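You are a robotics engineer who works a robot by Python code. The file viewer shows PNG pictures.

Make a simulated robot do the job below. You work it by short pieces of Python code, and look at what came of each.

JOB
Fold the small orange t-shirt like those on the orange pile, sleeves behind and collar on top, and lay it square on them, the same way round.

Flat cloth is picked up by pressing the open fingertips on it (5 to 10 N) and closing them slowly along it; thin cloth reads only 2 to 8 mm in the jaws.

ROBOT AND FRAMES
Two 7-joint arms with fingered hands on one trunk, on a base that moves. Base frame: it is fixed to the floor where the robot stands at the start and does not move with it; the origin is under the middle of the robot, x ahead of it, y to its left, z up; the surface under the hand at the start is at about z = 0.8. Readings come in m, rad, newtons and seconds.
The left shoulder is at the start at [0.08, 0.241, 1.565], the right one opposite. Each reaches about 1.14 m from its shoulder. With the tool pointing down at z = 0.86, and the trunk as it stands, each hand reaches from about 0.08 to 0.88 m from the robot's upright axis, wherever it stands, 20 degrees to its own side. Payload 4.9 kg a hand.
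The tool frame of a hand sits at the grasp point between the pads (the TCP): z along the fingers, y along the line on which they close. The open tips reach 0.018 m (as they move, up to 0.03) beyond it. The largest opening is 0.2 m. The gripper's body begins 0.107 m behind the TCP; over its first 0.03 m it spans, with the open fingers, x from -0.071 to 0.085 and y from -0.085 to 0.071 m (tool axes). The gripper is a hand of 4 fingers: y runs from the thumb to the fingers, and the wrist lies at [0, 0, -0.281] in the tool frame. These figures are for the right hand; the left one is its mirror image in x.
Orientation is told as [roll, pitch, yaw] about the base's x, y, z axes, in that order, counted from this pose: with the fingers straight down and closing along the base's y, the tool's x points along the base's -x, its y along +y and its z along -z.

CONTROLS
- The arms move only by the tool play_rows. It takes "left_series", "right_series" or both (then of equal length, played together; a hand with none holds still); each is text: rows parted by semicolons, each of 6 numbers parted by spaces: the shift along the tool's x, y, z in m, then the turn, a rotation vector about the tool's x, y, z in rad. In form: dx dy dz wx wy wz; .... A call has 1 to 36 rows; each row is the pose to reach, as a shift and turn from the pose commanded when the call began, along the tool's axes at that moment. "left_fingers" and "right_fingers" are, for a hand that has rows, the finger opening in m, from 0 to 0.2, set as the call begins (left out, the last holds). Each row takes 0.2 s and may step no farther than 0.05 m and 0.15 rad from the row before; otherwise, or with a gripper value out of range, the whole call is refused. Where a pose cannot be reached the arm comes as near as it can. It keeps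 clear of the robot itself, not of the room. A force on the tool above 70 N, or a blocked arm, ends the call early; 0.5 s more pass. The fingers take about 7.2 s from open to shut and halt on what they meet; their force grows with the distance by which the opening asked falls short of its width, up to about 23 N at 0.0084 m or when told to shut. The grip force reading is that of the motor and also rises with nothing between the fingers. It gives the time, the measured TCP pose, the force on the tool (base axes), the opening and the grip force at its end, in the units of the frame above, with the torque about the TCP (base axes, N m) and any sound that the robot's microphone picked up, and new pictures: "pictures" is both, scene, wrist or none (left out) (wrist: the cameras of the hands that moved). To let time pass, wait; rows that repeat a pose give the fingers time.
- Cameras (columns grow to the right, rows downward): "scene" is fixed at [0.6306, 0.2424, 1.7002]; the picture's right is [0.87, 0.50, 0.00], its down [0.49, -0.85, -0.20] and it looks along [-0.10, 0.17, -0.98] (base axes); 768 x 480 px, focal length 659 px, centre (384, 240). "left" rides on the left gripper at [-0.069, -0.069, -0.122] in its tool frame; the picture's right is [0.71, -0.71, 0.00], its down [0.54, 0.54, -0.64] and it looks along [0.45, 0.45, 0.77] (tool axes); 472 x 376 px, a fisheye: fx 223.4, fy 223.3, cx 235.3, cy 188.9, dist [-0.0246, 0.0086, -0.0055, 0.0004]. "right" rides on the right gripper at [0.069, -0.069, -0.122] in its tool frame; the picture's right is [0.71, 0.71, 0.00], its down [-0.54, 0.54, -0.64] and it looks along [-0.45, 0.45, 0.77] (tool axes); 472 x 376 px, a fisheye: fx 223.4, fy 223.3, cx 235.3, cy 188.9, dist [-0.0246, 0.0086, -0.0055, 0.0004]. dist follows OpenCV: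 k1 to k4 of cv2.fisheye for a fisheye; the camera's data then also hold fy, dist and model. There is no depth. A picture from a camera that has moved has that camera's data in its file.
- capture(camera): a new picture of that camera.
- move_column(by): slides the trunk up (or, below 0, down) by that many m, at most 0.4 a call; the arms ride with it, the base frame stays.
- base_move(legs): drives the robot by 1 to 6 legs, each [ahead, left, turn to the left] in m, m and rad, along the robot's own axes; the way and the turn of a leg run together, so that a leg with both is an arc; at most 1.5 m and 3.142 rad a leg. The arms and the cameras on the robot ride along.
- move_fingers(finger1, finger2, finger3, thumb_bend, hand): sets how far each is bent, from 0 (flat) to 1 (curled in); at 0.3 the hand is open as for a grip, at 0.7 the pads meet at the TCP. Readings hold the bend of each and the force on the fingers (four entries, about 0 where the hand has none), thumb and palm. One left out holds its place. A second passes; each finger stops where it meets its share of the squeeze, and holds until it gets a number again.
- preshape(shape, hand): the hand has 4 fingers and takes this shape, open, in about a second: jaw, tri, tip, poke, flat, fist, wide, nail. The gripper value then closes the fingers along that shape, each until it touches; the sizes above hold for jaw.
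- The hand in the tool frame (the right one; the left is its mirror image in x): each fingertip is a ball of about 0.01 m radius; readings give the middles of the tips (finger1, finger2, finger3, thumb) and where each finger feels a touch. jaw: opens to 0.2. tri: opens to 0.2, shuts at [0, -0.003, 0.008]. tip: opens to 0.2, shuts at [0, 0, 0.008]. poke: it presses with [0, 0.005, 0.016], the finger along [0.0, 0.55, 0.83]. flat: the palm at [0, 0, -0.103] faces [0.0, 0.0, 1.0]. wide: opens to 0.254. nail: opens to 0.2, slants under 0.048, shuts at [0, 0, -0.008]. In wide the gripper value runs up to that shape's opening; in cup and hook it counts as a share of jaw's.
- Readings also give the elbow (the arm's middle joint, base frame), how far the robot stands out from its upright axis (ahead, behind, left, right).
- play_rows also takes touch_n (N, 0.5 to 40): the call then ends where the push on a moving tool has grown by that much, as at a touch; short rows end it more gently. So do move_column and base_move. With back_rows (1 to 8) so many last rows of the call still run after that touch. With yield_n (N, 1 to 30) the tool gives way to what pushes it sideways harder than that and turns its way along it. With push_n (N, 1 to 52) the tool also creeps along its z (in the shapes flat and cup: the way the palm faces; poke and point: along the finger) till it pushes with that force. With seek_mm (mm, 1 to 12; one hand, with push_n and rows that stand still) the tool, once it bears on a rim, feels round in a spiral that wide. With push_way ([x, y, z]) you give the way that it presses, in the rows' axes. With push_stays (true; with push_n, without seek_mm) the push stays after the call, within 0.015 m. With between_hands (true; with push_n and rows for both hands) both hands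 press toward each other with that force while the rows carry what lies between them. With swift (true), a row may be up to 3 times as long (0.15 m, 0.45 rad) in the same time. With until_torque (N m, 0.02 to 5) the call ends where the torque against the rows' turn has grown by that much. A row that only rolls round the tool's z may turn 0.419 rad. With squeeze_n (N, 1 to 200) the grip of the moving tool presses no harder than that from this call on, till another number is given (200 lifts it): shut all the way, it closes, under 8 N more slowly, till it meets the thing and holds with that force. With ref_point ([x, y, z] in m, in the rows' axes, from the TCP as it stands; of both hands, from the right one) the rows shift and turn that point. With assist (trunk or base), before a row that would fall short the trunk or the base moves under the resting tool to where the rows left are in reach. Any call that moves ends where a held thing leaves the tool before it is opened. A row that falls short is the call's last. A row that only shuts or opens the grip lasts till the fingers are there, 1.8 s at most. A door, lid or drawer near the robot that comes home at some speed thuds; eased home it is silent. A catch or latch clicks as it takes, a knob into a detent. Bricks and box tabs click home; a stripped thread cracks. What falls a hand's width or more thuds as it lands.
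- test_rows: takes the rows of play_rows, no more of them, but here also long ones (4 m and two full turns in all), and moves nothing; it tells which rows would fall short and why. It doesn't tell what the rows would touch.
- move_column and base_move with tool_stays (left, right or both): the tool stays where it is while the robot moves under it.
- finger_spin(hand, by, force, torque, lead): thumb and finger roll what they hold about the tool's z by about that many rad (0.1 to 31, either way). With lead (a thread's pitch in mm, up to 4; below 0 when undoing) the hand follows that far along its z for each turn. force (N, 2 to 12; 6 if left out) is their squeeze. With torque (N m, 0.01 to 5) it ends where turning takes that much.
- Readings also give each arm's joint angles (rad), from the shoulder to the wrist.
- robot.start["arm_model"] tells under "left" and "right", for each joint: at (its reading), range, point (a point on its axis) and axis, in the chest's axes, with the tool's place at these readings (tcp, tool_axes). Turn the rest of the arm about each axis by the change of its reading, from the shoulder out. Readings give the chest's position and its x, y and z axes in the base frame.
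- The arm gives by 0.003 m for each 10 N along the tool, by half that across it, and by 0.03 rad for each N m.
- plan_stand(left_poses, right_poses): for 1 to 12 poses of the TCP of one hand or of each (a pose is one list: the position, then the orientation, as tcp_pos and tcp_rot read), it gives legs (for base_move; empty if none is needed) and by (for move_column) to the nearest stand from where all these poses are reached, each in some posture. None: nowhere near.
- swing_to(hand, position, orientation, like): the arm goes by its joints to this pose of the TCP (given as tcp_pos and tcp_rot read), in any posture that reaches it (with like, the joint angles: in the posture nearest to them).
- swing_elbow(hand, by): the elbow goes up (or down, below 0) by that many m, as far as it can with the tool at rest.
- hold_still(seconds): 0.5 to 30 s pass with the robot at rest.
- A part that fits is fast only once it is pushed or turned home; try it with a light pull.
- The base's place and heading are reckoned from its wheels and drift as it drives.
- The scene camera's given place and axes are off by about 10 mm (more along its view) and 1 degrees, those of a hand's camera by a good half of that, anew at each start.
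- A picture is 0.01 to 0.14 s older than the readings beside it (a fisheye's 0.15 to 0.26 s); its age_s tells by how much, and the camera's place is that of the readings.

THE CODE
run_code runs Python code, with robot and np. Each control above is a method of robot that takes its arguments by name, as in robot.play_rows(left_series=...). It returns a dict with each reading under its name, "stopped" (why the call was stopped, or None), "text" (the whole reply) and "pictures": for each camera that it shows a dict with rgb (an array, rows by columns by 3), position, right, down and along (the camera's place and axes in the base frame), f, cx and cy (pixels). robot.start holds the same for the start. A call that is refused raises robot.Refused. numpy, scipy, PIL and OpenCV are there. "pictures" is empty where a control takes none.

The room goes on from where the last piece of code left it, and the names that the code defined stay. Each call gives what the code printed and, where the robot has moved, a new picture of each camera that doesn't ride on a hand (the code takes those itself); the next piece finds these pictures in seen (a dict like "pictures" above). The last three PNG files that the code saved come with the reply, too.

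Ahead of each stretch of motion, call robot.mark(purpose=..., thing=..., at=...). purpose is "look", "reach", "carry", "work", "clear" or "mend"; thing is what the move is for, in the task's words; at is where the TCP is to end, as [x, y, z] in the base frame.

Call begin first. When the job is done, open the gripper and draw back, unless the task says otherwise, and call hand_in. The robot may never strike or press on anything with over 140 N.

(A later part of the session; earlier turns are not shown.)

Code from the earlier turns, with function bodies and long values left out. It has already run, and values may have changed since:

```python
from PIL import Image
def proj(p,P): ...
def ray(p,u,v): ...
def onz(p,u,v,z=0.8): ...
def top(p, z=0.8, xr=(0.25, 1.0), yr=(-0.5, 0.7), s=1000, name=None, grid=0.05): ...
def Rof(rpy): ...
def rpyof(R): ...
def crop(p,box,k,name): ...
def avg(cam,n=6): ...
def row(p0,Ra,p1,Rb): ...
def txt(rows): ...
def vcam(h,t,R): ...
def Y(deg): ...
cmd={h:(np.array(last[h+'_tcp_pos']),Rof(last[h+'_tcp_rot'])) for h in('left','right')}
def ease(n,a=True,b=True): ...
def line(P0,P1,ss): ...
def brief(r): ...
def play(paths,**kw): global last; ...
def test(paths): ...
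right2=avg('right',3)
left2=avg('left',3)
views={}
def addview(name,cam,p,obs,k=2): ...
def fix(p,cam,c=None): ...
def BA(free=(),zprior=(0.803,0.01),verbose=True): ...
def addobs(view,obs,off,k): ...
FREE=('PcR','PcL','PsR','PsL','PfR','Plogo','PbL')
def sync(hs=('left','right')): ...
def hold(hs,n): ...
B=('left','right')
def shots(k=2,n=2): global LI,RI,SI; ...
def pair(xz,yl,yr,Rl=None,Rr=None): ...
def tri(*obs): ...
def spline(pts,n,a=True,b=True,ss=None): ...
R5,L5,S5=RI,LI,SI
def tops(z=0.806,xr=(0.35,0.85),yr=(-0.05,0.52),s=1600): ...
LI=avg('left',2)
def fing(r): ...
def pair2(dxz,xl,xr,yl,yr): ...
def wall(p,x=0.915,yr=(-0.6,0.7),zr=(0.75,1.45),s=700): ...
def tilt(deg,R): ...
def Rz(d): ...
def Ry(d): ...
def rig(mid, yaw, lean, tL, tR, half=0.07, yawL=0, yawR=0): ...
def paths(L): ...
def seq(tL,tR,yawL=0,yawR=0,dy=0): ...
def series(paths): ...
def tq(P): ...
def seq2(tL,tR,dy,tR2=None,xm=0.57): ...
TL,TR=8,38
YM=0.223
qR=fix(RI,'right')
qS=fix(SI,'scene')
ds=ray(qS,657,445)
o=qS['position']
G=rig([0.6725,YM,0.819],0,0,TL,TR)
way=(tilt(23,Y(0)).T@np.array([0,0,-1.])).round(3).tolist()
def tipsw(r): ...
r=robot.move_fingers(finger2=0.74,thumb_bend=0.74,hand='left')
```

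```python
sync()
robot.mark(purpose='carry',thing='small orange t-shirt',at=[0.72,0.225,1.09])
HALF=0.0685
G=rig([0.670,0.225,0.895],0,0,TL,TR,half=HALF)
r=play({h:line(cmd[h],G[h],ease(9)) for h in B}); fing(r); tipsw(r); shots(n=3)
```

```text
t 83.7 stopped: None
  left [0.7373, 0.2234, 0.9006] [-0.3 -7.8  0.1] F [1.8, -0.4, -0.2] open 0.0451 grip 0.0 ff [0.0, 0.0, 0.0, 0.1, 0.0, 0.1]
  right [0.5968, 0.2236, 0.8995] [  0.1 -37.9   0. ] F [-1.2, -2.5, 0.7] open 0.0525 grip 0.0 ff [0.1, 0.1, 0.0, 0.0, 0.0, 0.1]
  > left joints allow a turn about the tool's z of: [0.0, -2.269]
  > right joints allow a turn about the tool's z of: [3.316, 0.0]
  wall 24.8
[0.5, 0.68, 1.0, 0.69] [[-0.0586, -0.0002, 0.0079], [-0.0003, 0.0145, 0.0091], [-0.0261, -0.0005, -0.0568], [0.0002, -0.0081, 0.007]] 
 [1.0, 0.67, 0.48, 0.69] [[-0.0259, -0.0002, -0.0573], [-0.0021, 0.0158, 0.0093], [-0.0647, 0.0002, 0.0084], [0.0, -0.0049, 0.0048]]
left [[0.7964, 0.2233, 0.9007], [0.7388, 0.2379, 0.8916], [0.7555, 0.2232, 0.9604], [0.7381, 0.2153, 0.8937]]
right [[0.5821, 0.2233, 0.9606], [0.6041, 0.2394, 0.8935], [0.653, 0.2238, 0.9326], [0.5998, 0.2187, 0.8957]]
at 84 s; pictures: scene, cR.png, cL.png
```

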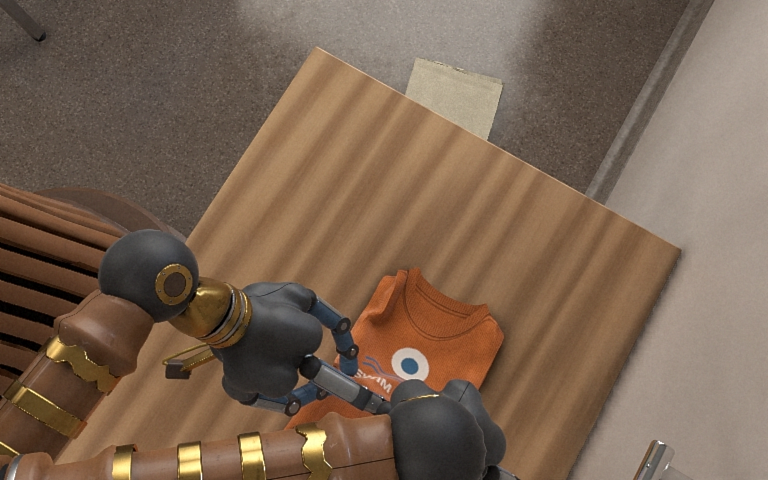

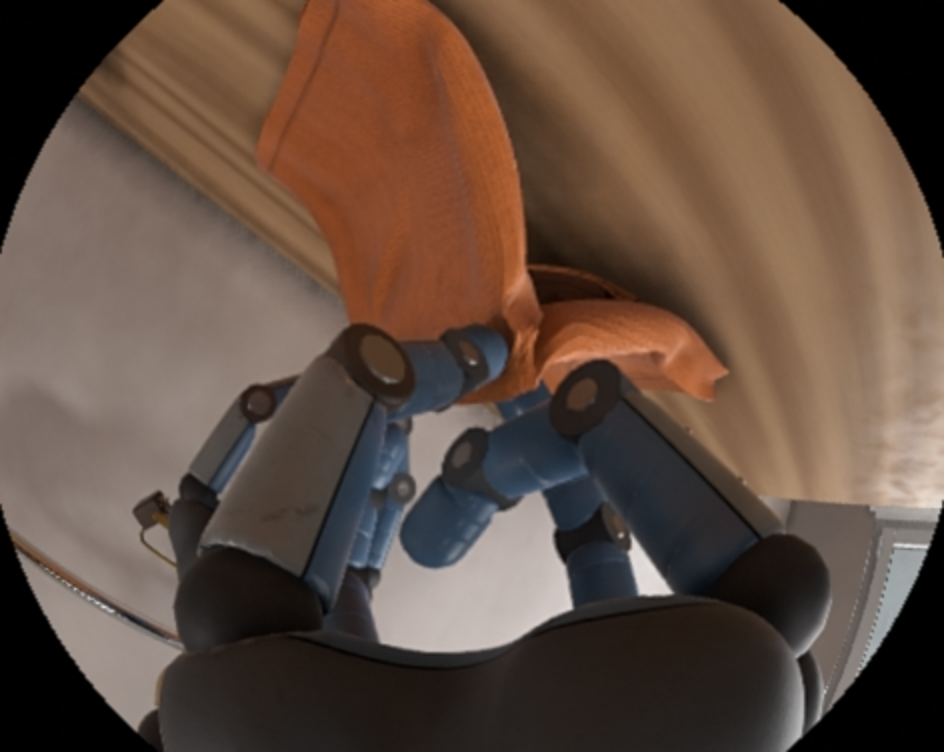

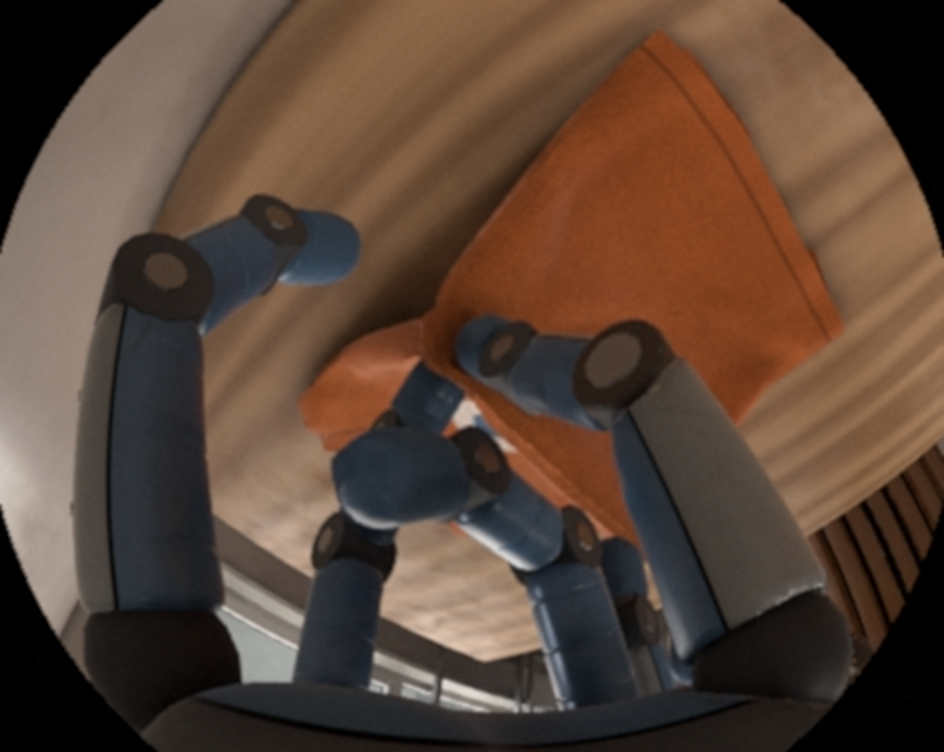

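```python
DY=0.35
def sm(t): t=np.clip(t,0,1); return 0.5-0.5*np.cos(np.pi*t)
L=[]; n=35
for i in range(1,n+1):
    a=sm(i/17); b=sm((i-12)/(n-12))
    L.append(rig([0.670-0.02*a+(0.565-0.65)*b,0.225+(-0.25+DY-0.225)*b,0.895+(1.095-0.895)*a],95.5*b,8*b,TL*(1-b),TR,half=HALF))
L2=[rig([0.64,-0.243+DY,1.04],95.5,12,0,TR,half=HALF)]
sync()
ok=tq(paths(L+L2)) and tq(paths(L[2::3]+[L[-1]]+L2+[rig([0.72,-0.237+DY,0.97],95.5,15,0,TR,half=HALF),rig([0.82,-0.227+DY,0.88],95.5,15,0,TR,half=HALF)]))
if ok:
    robot.mark(purpose='carry',thing='small orange t-shirt',at=L[-1]['left'][0].round(3).tolist())
    r=play(paths(L)); fing(r); tipsw(r); shots(n=3)
```

```text
['every row is in reach']
['every row is in reach']
t 92.0 stopped: None
  left [0.5571, 0.1685, 1.1027] [-7.9  0.1 95.3] F [1.7, -0.9, -0.8] open 0.0451 grip 0.0 ff [0.1, 0.0, 0.0, 0.1, 0.0, 0.0]
  right [0.5711, 0.0275, 1.1005] [-10.3 -37.5 101.7] F [1.1, -0.5, -0.3] open 0.0525 grip 0.1 ff [0.1, 0.0, 0.0, 0.0, 0.1, 0.1]
  > left joints allow a turn about the tool's z of: [5.76, -1.222]
  > right joints allow a turn about the tool's z of: [6.109, -5.411]
  wall 72.2
[0.5, 0.68, 1.0, 0.69] [[-0.0586, -0.0002, 0.0079], [-0.0027, 0.0146, 0.0077], [-0.0261, -0.0005, -0.0568], [0.0002, -0.0081, 0.007]] 
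 [1.0, 0.67, 0.48, 0.72] [[-0.0259, -0.0002, -0.0573], [-0.0025, 0.0156, 0.0097], [-0.0647, 0.0002, 0.0084], [0.0, -0.0049, 0.0048]]
left [[0.553, 0.227, 1.0948], [0.5435, 0.1699, 1.0931], [0.5474, 0.1939, 1.159], [0.5661, 0.1691, 1.0969]]
right [[0.564, 0.012, 1.161], [0.5558, 0.034, 1.0922], [0.5609, 0.083, 1.1333], [0.5762, 0.0309, 1.0974]]
at 93 s; pictures: scene, cR.png, cL.png
```

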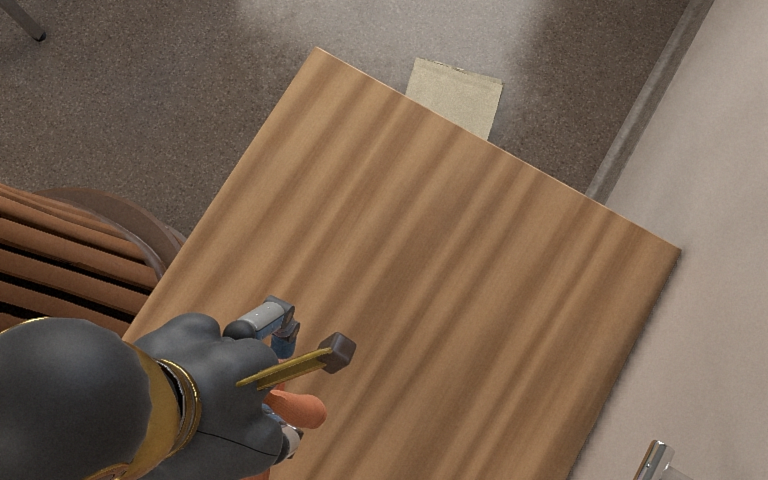

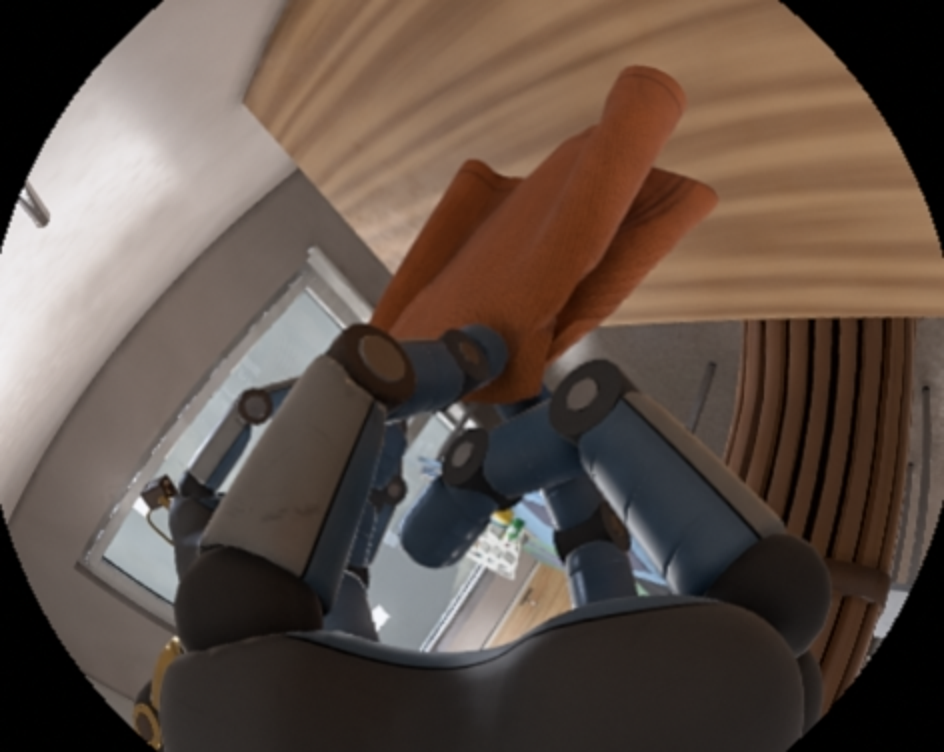

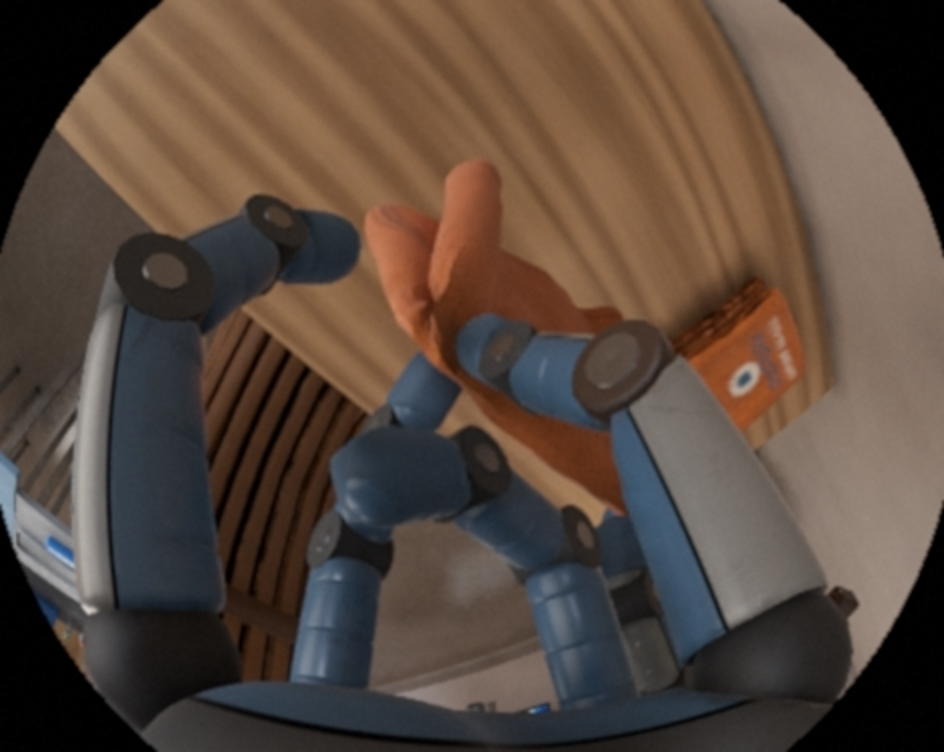

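```python
shots(n=6); R6,L6,S6=RI,LI,SI
qR=fix(RI,'right'); qS=fix(SI,'scene'); qL=fix(LI,'left')
crop(RI,(170,20,380,210),5,'cR.png'); crop(LI,(170,65,430,270),5,'cL.png')
print('hem L',tri((qL,470/2,162/2),(qR,470/2,160/2)),tri((qL,470/2,162/2),(qS,322,412)))
print('hem R',tri((qL,612/2,310/2),(qR,645/2,68/2)))
for z in(0.86,0.88,0.9): print(z,'R shoulder',onz(qR,716/2,195/2,z).round(3),'hemR',onz(qR,645/2,68/2,z).round(3),'L shoulder',onz(qL,375/2,208/2,z).round(3))
```

```text
hem L (array([0.6042, 0.188 , 0.8892]), [0.0038, 0.0038]) (array([0.5995, 0.1727, 0.7952]), [0.001, 0.001])
hem R (array([0.6161, 0.0083, 0.8887]), [0.0011, 0.0011])
0.86 R shoulder [0.503 0.014 0.86 ] hemR [0.611 0.019 0.86 ] L shoulder [0.518 0.206 0.86 ]
0.88 R shoulder [0.513 0.007 0.88 ] hemR [0.614 0.011 0.88 ] L shoulder [0.523 0.207 0.88 ]
0.9 R shoulder [ 0.522 -0.001  0.9  ] hemR [0.617 0.004 0.9  ] L shoulder [0.527 0.209 0.9  ]
at 93 s; pictures: cR.png, cL.png
```

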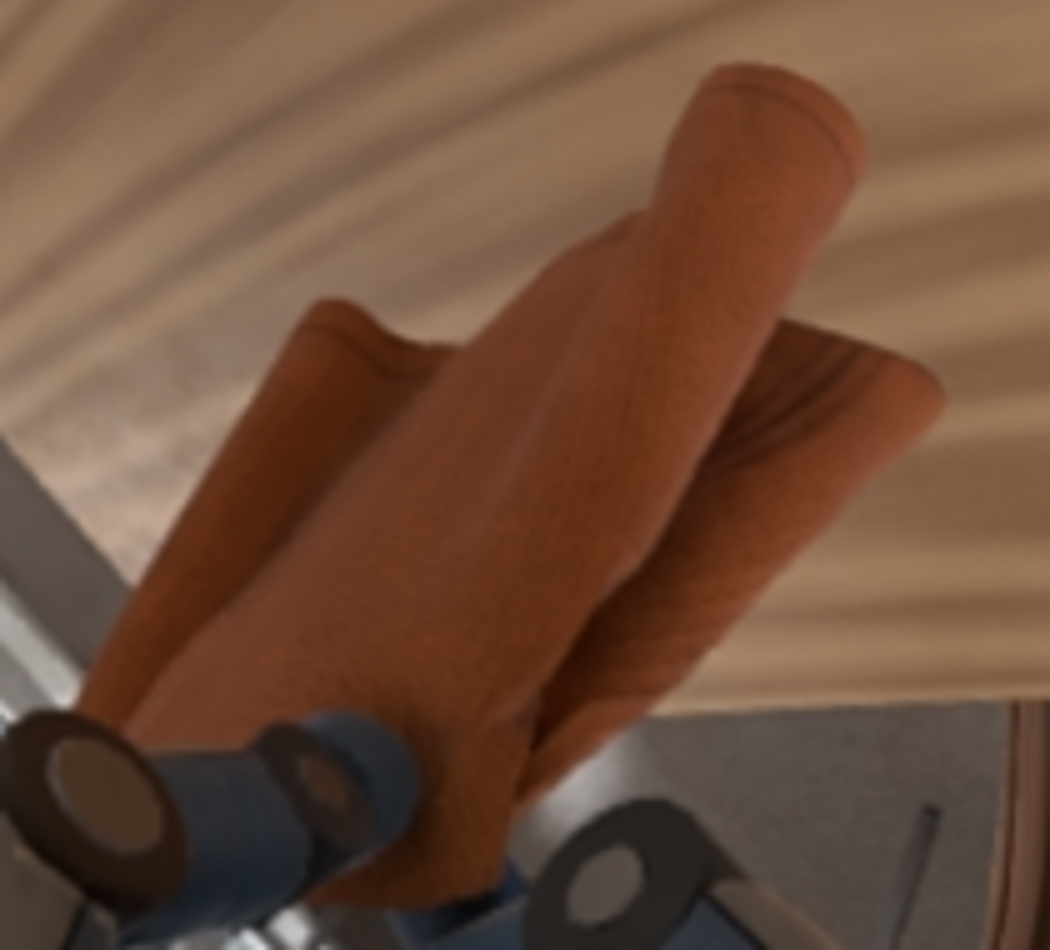

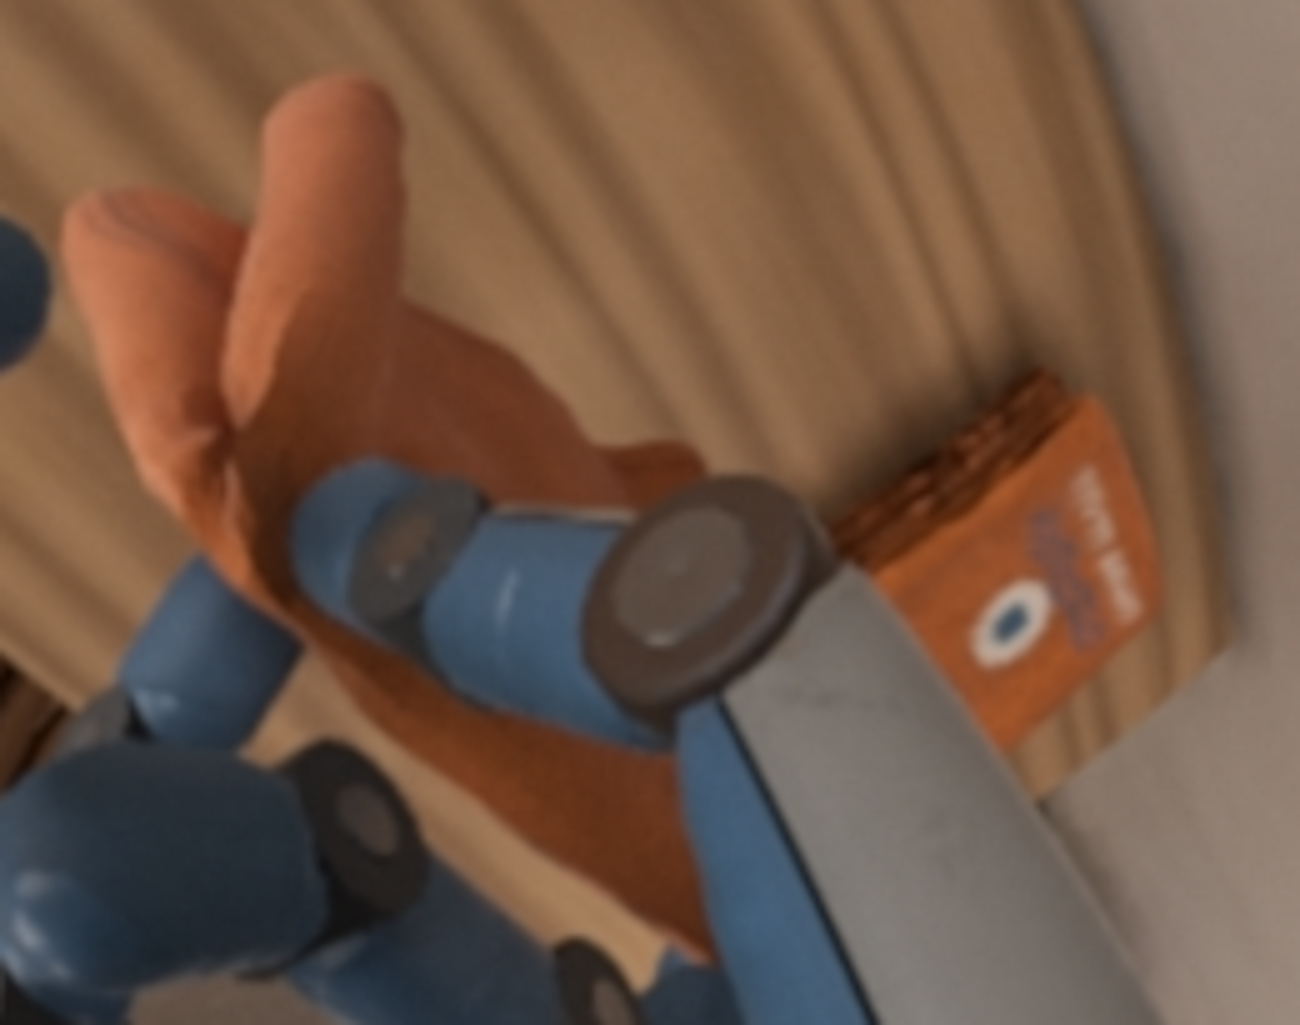

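```python
addview('l6','left',L6,{})
addobs('l6',dict(PfL=(1095,398),PfR=(1160,605),Plogo=(1010,625),tFR=(1235,650)),(170,65),5)
addview('r6','right',R6,dict(tFL=(245,103)))
addview('r5','right',R5,dict(PfL=(405,520),PcL=(133,407)))
views['r3']['obs']['PfL']=np.array([40+853/5,170+600/5]); views['r3']['obs']['PcL']=np.array([40+122/5,170+311/5])
FREE=FREE+('PfL',)
zt,PT=BA(free=FREE,zprior=(0.802,0.001))
top(fix(right2,'right'),z=0.85,xr=(0.55,0.9),yr=(-0.40,-0.05),s=2000,name='c1.png')
top(fix(L6,'left'),z=0.85,xr=(0.55,0.9),yr=(-0.40,-0.05),s=2000,name='c2.png')
W=Image.new('RGB',(1400,700)); W.paste(Image.open('c1.png'),(0,0)); W.paste(Image.open('c2.png'),(700,0)); W.save('w.png')
crop(R5,(50,160,230,300),5,'c1.png')
```

```text
z 0.8023 0.001 rms 0.56
scene [ 2.3 -0.6 11.5] [ 0.08  0.94 -0.47]
left [-0.  -2.3 10.4] [-0.12  0.08 -0.22]
right [-7.6 -1.7 -6.4] [ 0.38 -0.23  0.01]
PbL [ 0.602  -0.1424  0.8324] [0.0034 0.0019 0.0126]
PcL [ 0.595  -0.1859  0.8523] [0.0017 0.0016 0.0025]
PcR [ 0.6042 -0.2854  0.8499] [0.0041 0.0084 0.0133]
PfL [ 0.8073 -0.1352  0.8517] [0.0053 0.0074 0.0056]
PfR [ 0.8178 -0.3025  0.8558] [0.0048 0.0046 0.0049]
Plogo [ 0.7194 -0.2272  0.8551] [0.0034 0.0039 0.0052]
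PsL [ 0.6254 -0.1472  0.838 ] [0.0043 0.0021 0.0125]
PsR [ 0.6293 -0.3169  0.8608] [0.0055 0.0105 0.0136]
colF [0.6619 0.4554 0.8031] [0.0011 0.0011 0.0017]
colN [0.5534 0.4558 0.8018] [0.0013 0.0011 0.0016]
cufFB [0.8121 0.2525 0.8034] [0.0015 0.0016 0.0017]
cufFT [0.8685 0.3423 0.8024] [0.0015 0.0016 0.0016]
cufNB [0.4031 0.254  0.8024] [0.0019 0.0018 0.0017]
cufNT [0.3468 0.3451 0.8018] [0.0018 0.0016 0.0017]
hemF [0.7746 0.0073 0.8017] [0.002  0.0017 0.0016]
hemN [0.4418 0.0074 0.8024] [0.0018 0.0015 0.0016]
logo [0.6079 0.328  0.8026] [0.0011 0.0013 0.0015]
pitF [0.7749 0.2646 0.8022] [0.0014 0.0016 0.0016]
pitN [0.4385 0.2672 0.8023] [0.0017 0.0017 0.0018]
tFL [0.914  0.6084 0.7989] [0.0022 0.0022 0.0017]
tFR [ 0.9122 -0.4961  0.7993] [0.0063 0.0096 0.0018]
tNL [0.3238 0.6116 0.7992] [0.0022 0.0021 0.0017]
s0 {}
l1 {}
l2 {'cufFB': [-0.4, -1.5]}
r1 {}
r2 {}
l3 {'cufFT': [-1.5, 0.7], 'hemN': [1.6, 0.1]}
r3 {}
l6 {}
r6 {}
r5 {}
at 93 s; pictures: c2.png, w.png, c1.png
```

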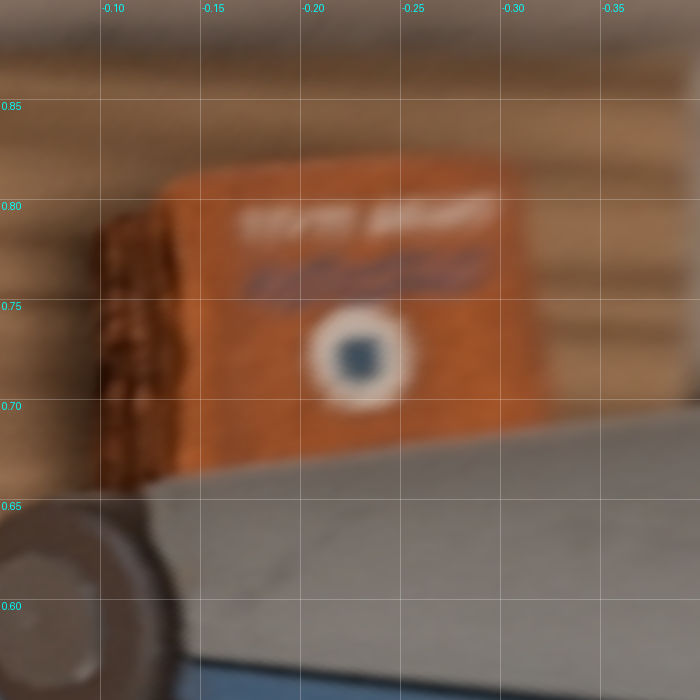

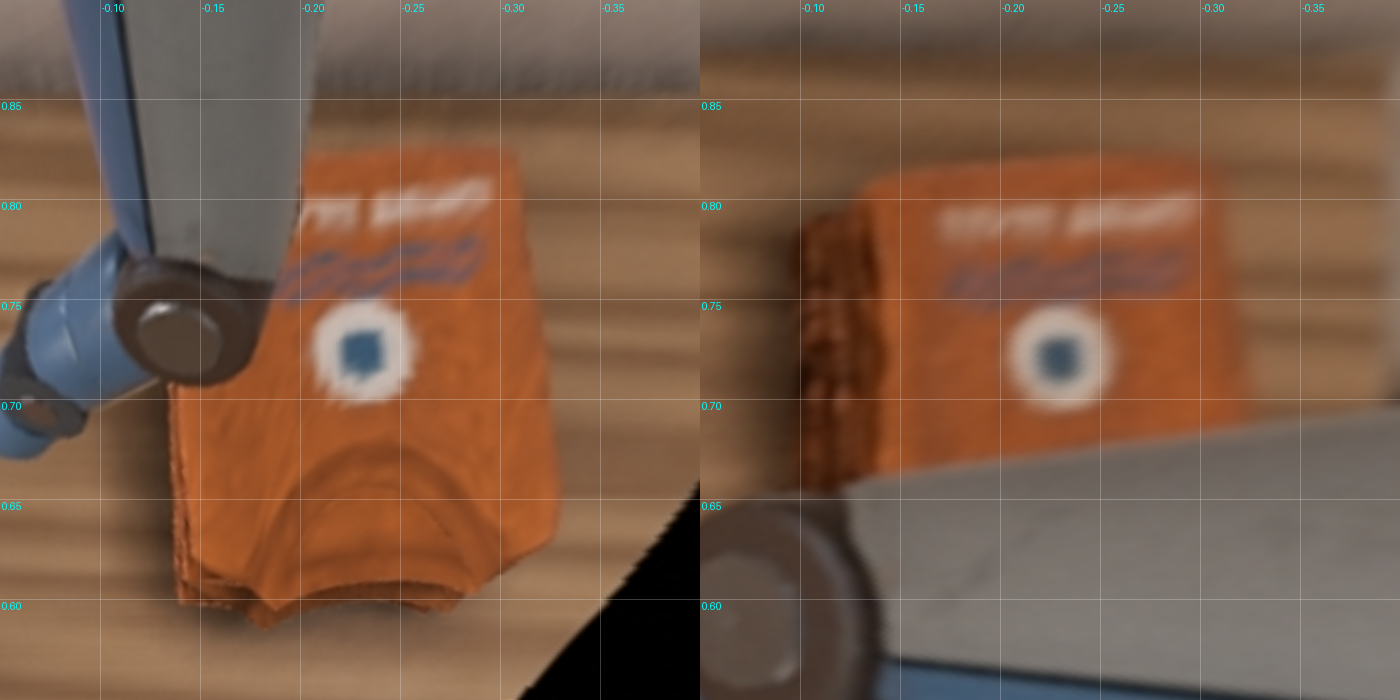

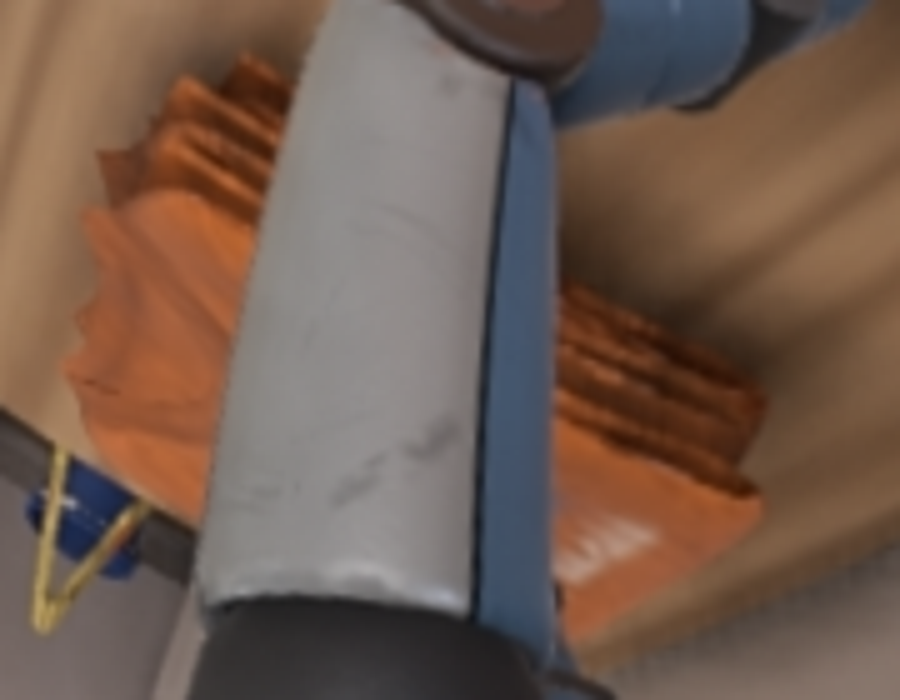

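```python
W=Image.new('RGB',(1500,520))
for i,(p,c) in enumerate([(L6,'left'),(L5,'left'),(left2,'left')]): W.paste(top(fix(p,c),z=0.0,xr=(-0.7,0.6),yr=(-1.1,0.15),s=400,grid=0.2),(500*i,0))
W.save('w.png')
```

```text
at 93 s; pictures: w.png
```

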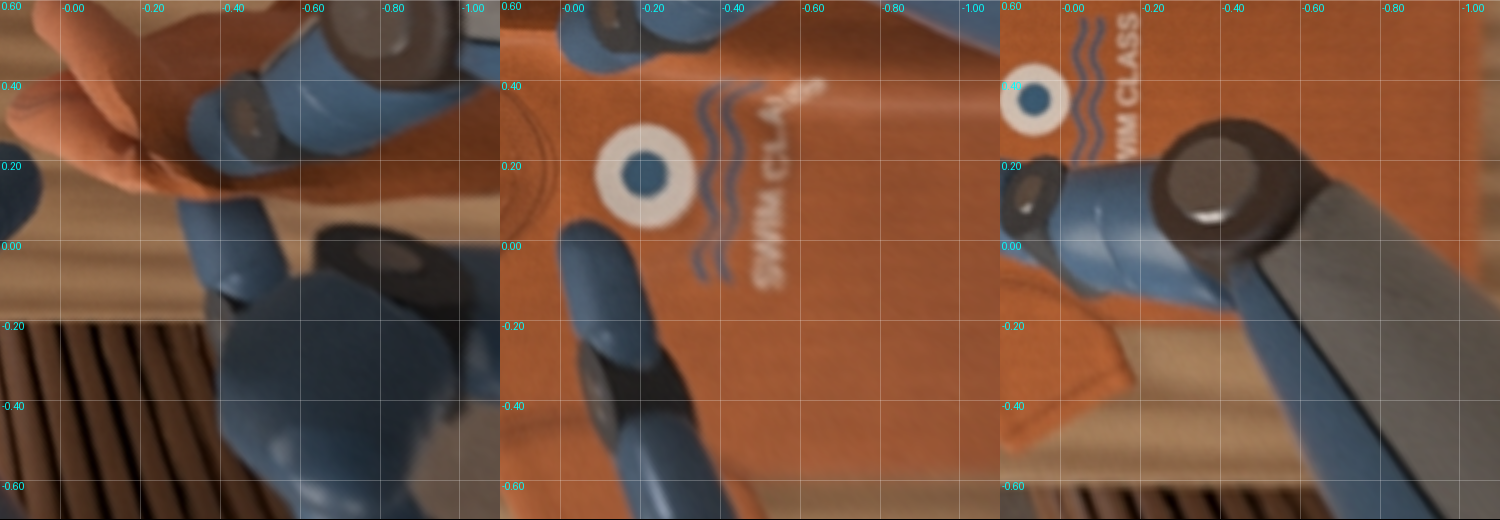

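```python
robot.mark(purpose='carry',thing='small orange t-shirt',at=[0.557,-0.172,1.103])
r=robot.base_move(legs=[[0,-0.34,0]]); last=r; brief(r); print(r['robot x, y, heading'],r['chest position']); fing(r); tipsw(r)
shots(n=5); R7,L7=RI,LI
```

```text
t 95.7 stopped: None
  left [0.5577, -0.1681, 1.1026] [-7.9  0.2 95. ] F [0.5, 0.1, 1.2] open 0.0451 grip 0.0 ff [0.0, 0.1, 0.0, 0.1, 0.0, 0.1]
  right [0.571, -0.3091, 1.1006] [-10.3 -37.4 101.4] F [-0.9, -2.8, 0.9] open 0.0525 grip 0.0 ff [0.0, 0.1, 0.0, 0.1, 0.1, 0.0]
[-0.0021, -0.3378, -0.002] [0.0068, -0.3357, 1.5655]
[0.5, 0.68, 1.0, 0.69] [[-0.0586, -0.0002, 0.0079], [-0.0027, 0.0146, 0.0077], [-0.0261, -0.0005, -0.0568], [0.0002, -0.0081, 0.007]] 
 [1.0, 0.67, 0.48, 0.72] [[-0.0259, -0.0002, -0.0573], [-0.0025, 0.0156, 0.0097], [-0.0647, 0.0002, 0.0084], [0.0, -0.0049, 0.0048]]
left [[0.5539, -0.1096, 1.0946], [0.5441, -0.1666, 1.093], [0.5481, -0.1425, 1.1588], [0.5667, -0.1675, 1.0968]]
right [[0.5638, -0.3245, 1.1611], [0.5558, -0.3025, 1.0923], [0.5611, -0.2535, 1.1333], [0.5761, -0.3057, 1.0975]]
at 97 s; pictures: scene, cR.png, cL.png
```

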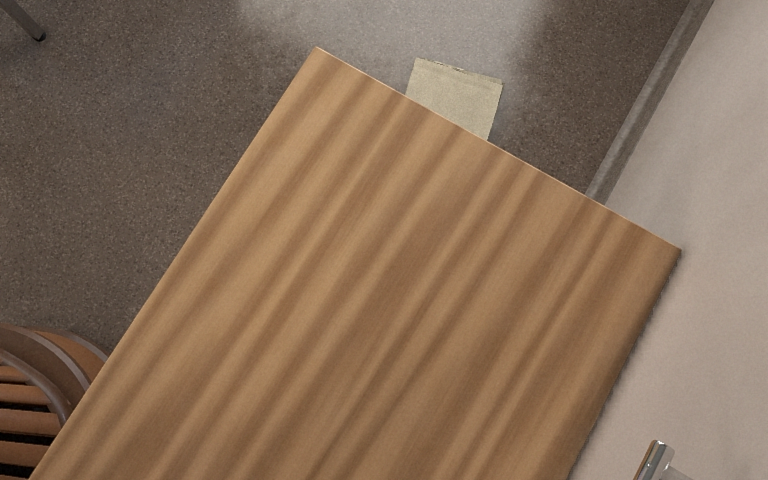

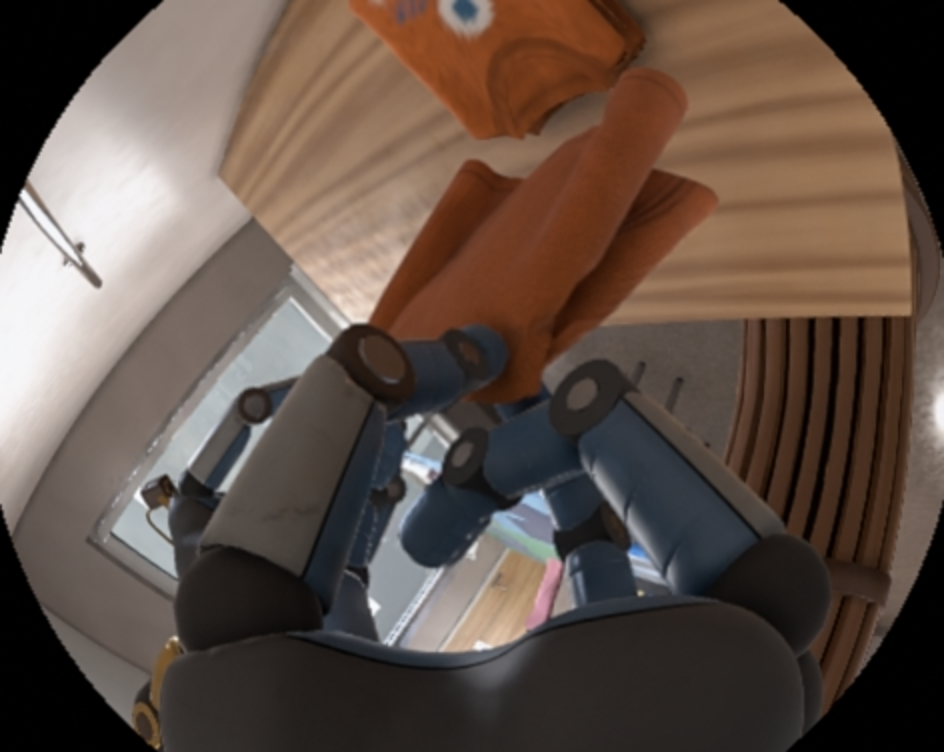

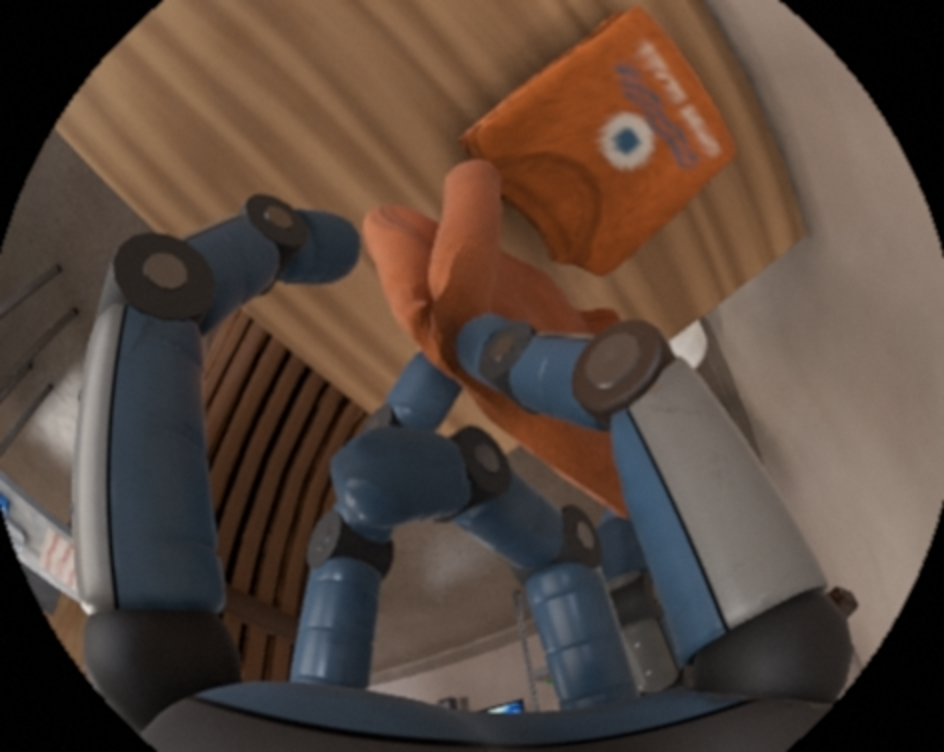

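```python
qR=fix(RI,'right'); qL=fix(LI,'left')
print('logo',tri((qL,627/2,142/2),(qR,465/2,9/2)),onz(qL,627/2,142/2,0.853),onz(qR,465/2,9/2,0.853))
print('tFR',onz(qL,807/2,235/2,0.7993),'tFL',onz(qR,218/2,176/2,0.7993),'tNR',onz(qR,912/2,316/2,0.7993))
def ptop(z=0.853,xr=(0.5,0.9),yr=(-0.41,-0.06),name='w.png'):
    a=top(fix(LI,'left'),z=z,xr=xr,yr=yr,s=2000); b=top(fix(RI,'right'),z=z,xr=xr,yr=yr,s=2000)
    W=Image.new('RGB',(a.width*2,a.height)); W.paste(a,(0,0)); W.paste(b,(a.width,0)); W.save(name)
ptop()
```

```text
logo (array([ 0.7208, -0.2242,  0.8579]), [0.0004, 0.0004]) [ 0.72192766 -0.22585131  0.853     ] [ 0.72234037 -0.22074323  0.853     ]
tFR [ 0.91489127 -0.48785659  0.7993    ] tFL [0.91819963 0.61105645 0.7993    ] tNR [ 0.32018852 -0.4837616   0.7993    ]
at 97 s; pictures: w.png
```

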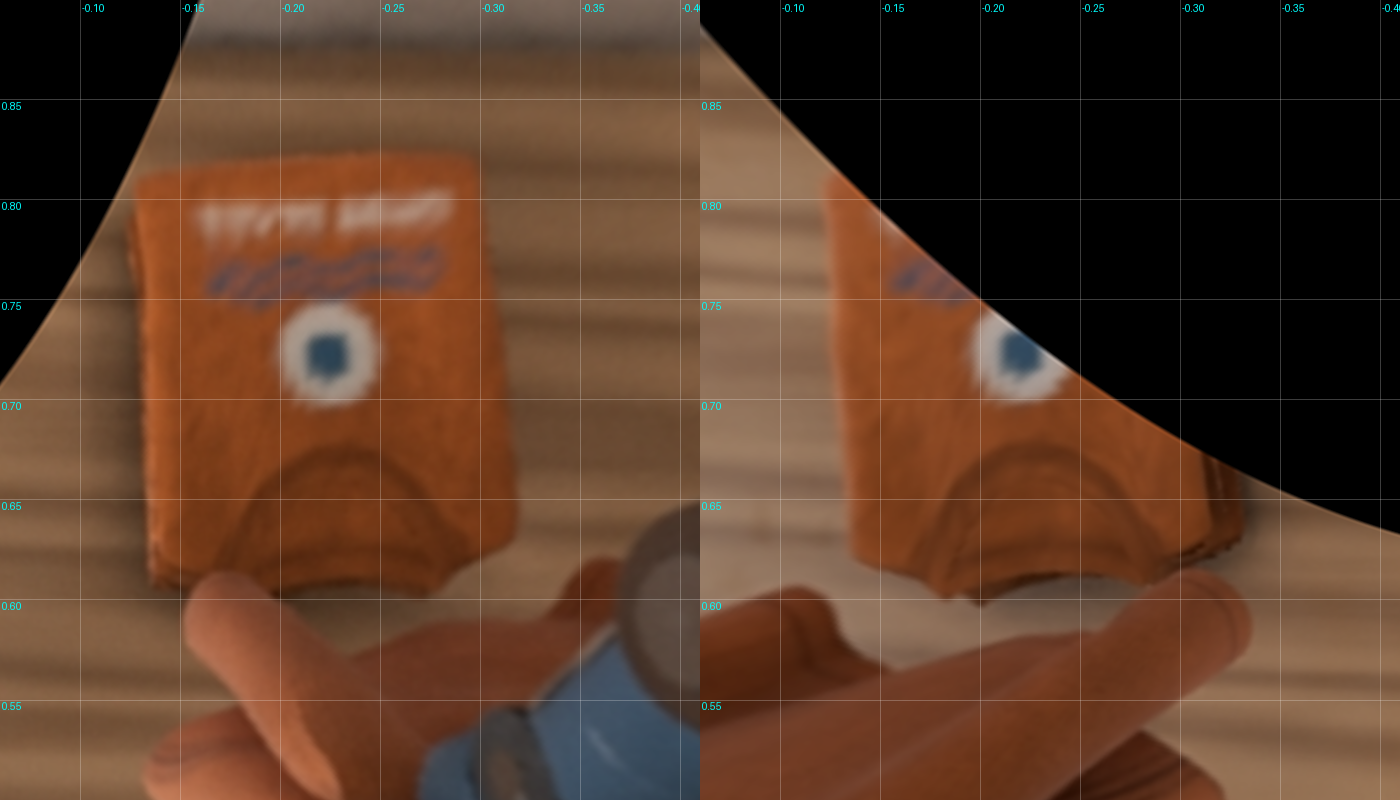

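```python
def axis_y(x): return -0.228+0.089*(x-0.63)
sync()
n=20
xz=spline([(0.565,1.095),(0.548,1.078),(0.543,1.058),(0.562,1.046),(0.60,1.043),(0.65,1.032),(0.69,1.012)],n)
L=[rig([x,axis_y(x)+(-0.2375-axis_y(0.565))*max(0,1-(i+1)/6),z],95.1,8+2*(i+1)/n,0,TR,half=HALF) for i,(x,z) in enumerate(xz)]
L2=[rig([x,axis_y(x),z],95.1,10,0,TR,half=HALF) for x,z in[(0.727,0.98),(0.76,0.94),(0.783,0.907),(0.815,0.88)]]
print(cmd['left'][0],L[0]['left'][0],cmd['right'][0],L[0]['right'][0])
for h in B: cmd[h]=(cmd[h][0],Rz(np.degrees(r['robot x, y, heading'][2]))@cmd[h][1])
if tq(paths(L+L2)):
    robot.mark(purpose='carry',thing='small orange t-shirt',at=[0.795,-0.145,0.89])
    r=play(paths(L)); tipsw(r); shots(n=3)
```

```text
[ 0.5577 -0.1681  1.1026] [ 0.55488238 -0.16901082  1.10059549] [ 0.571  -0.3091  1.1006] [ 0.56773673 -0.310353    1.0989165 ]
['every row is in reach']
t 101.9 stopped: None
  left [0.6827, -0.158, 1.0201] [-10.    0.4  94.8] F [2.2, -1.3, 0.2] open 0.0451 grip 0.0 ff [0.2, 0.1, 0.0, 0.0, 0.0, 0.0]
  right [0.6961, -0.2989, 1.0191] [-12.7 -37.2 102.6] F [-0.1, -3.0, 0.0] open 0.0525 grip 0.0 ff [0.0, 0.0, 0.0, 0.0, 0.1, 0.0]
  > left joints allow a turn about the tool's z of: [6.109, -0.873]
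  > right joints allow a turn about the tool's z of: [3.84, -3.491]
  wall 45.4
left [[0.6793, -0.0995, 1.0119], [0.6695, -0.1565, 1.01], [0.6711, -0.1324, 1.0759], [0.6919, -0.1575, 1.0146]]
right [[0.6869, -0.3145, 1.0793], [0.6812, -0.2922, 1.0103], [0.6854, -0.2434, 1.0516], [0.7013, -0.2955, 1.0162]]
at 102 s; pictures: scene, cR.png, cL.png
```

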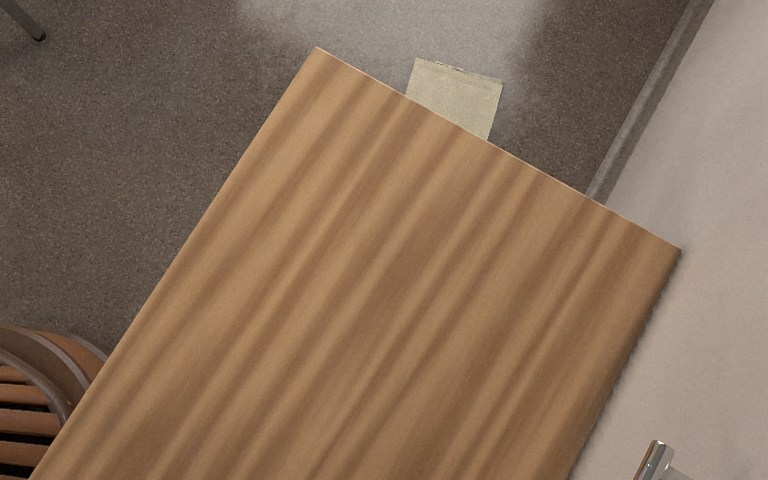

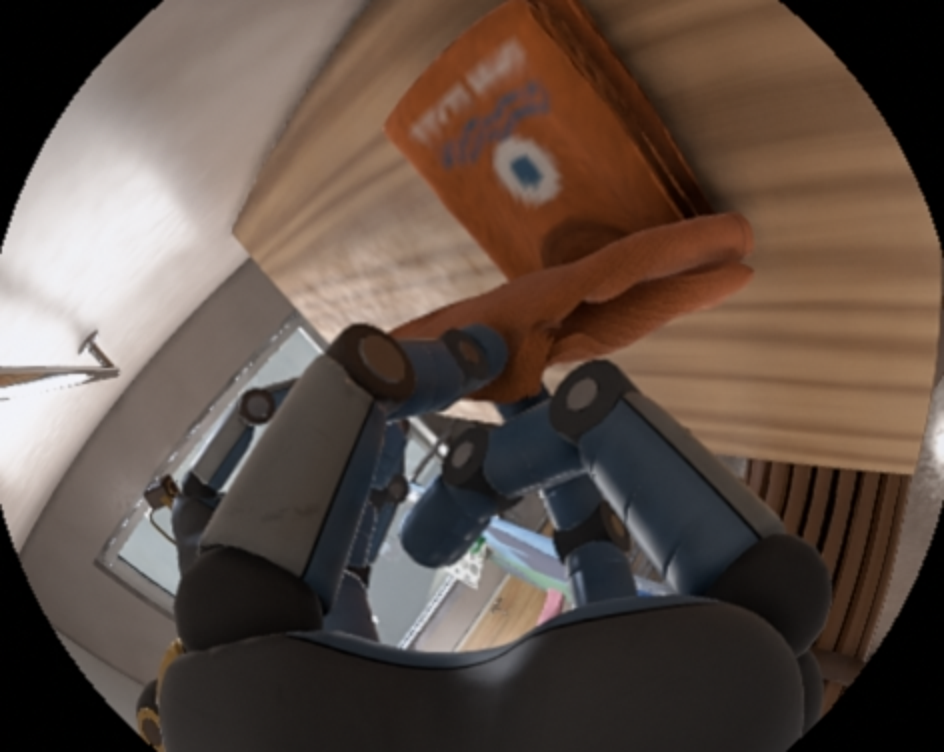

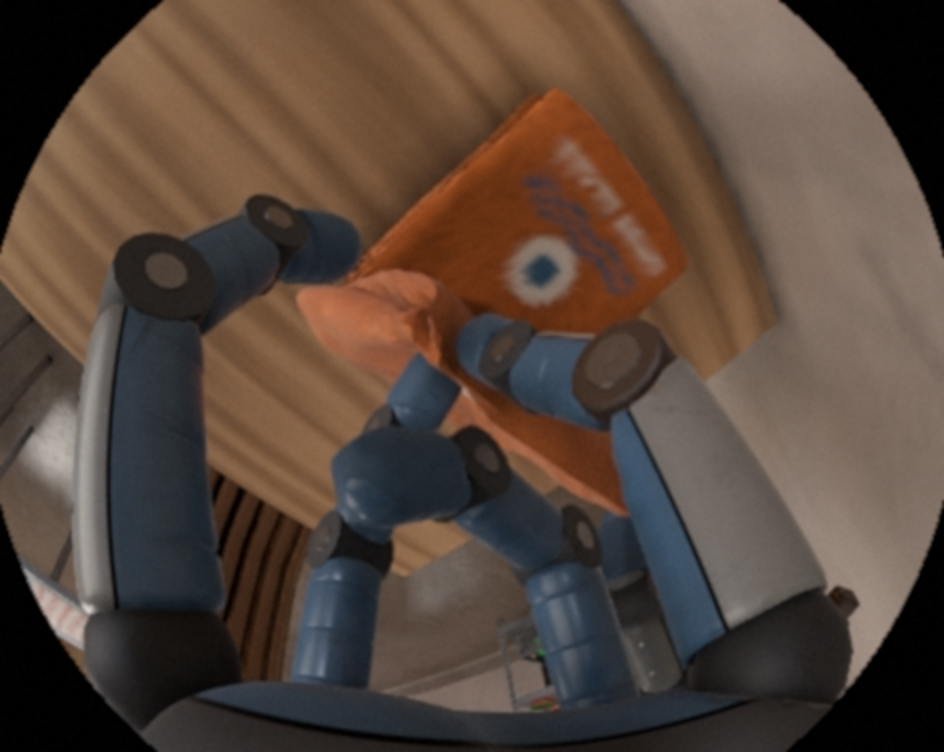

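```python
qR=fix(RI,'right'); qL=fix(LI,'left')
print('logo',tri((qL,541/2,271/2),(qR,526/2,171/2)))
for z in(0.83,0.845,0.86): print(z,'hemR',onz(qR,750/2,232/2,z).round(3),'shR',onz(qR,752/2,272/2,z).round(3),'shL',onz(qL,298/2,297/2,z).round(3))
ptop(z=0.855)
crop(RI,(230,80,400,210),6,'cR.png'); crop(LI,(130,110,280,230),6,'cL.png')
```

```text
logo (array([ 0.7215, -0.2232,  0.8555]), [0.0007, 0.0007])
0.83 hemR [ 0.63  -0.345  0.83 ] shR [ 0.599 -0.337  0.83 ] shL [ 0.573 -0.122  0.83 ]
0.845 hemR [ 0.638 -0.349  0.845] shR [ 0.609 -0.342  0.845] shL [ 0.58  -0.12   0.845]
0.86 hemR [ 0.646 -0.354  0.86 ] shR [ 0.619 -0.347  0.86 ] shL [ 0.588 -0.119  0.86 ]
at 102 s; pictures: w.png, cR.png, cL.png
```

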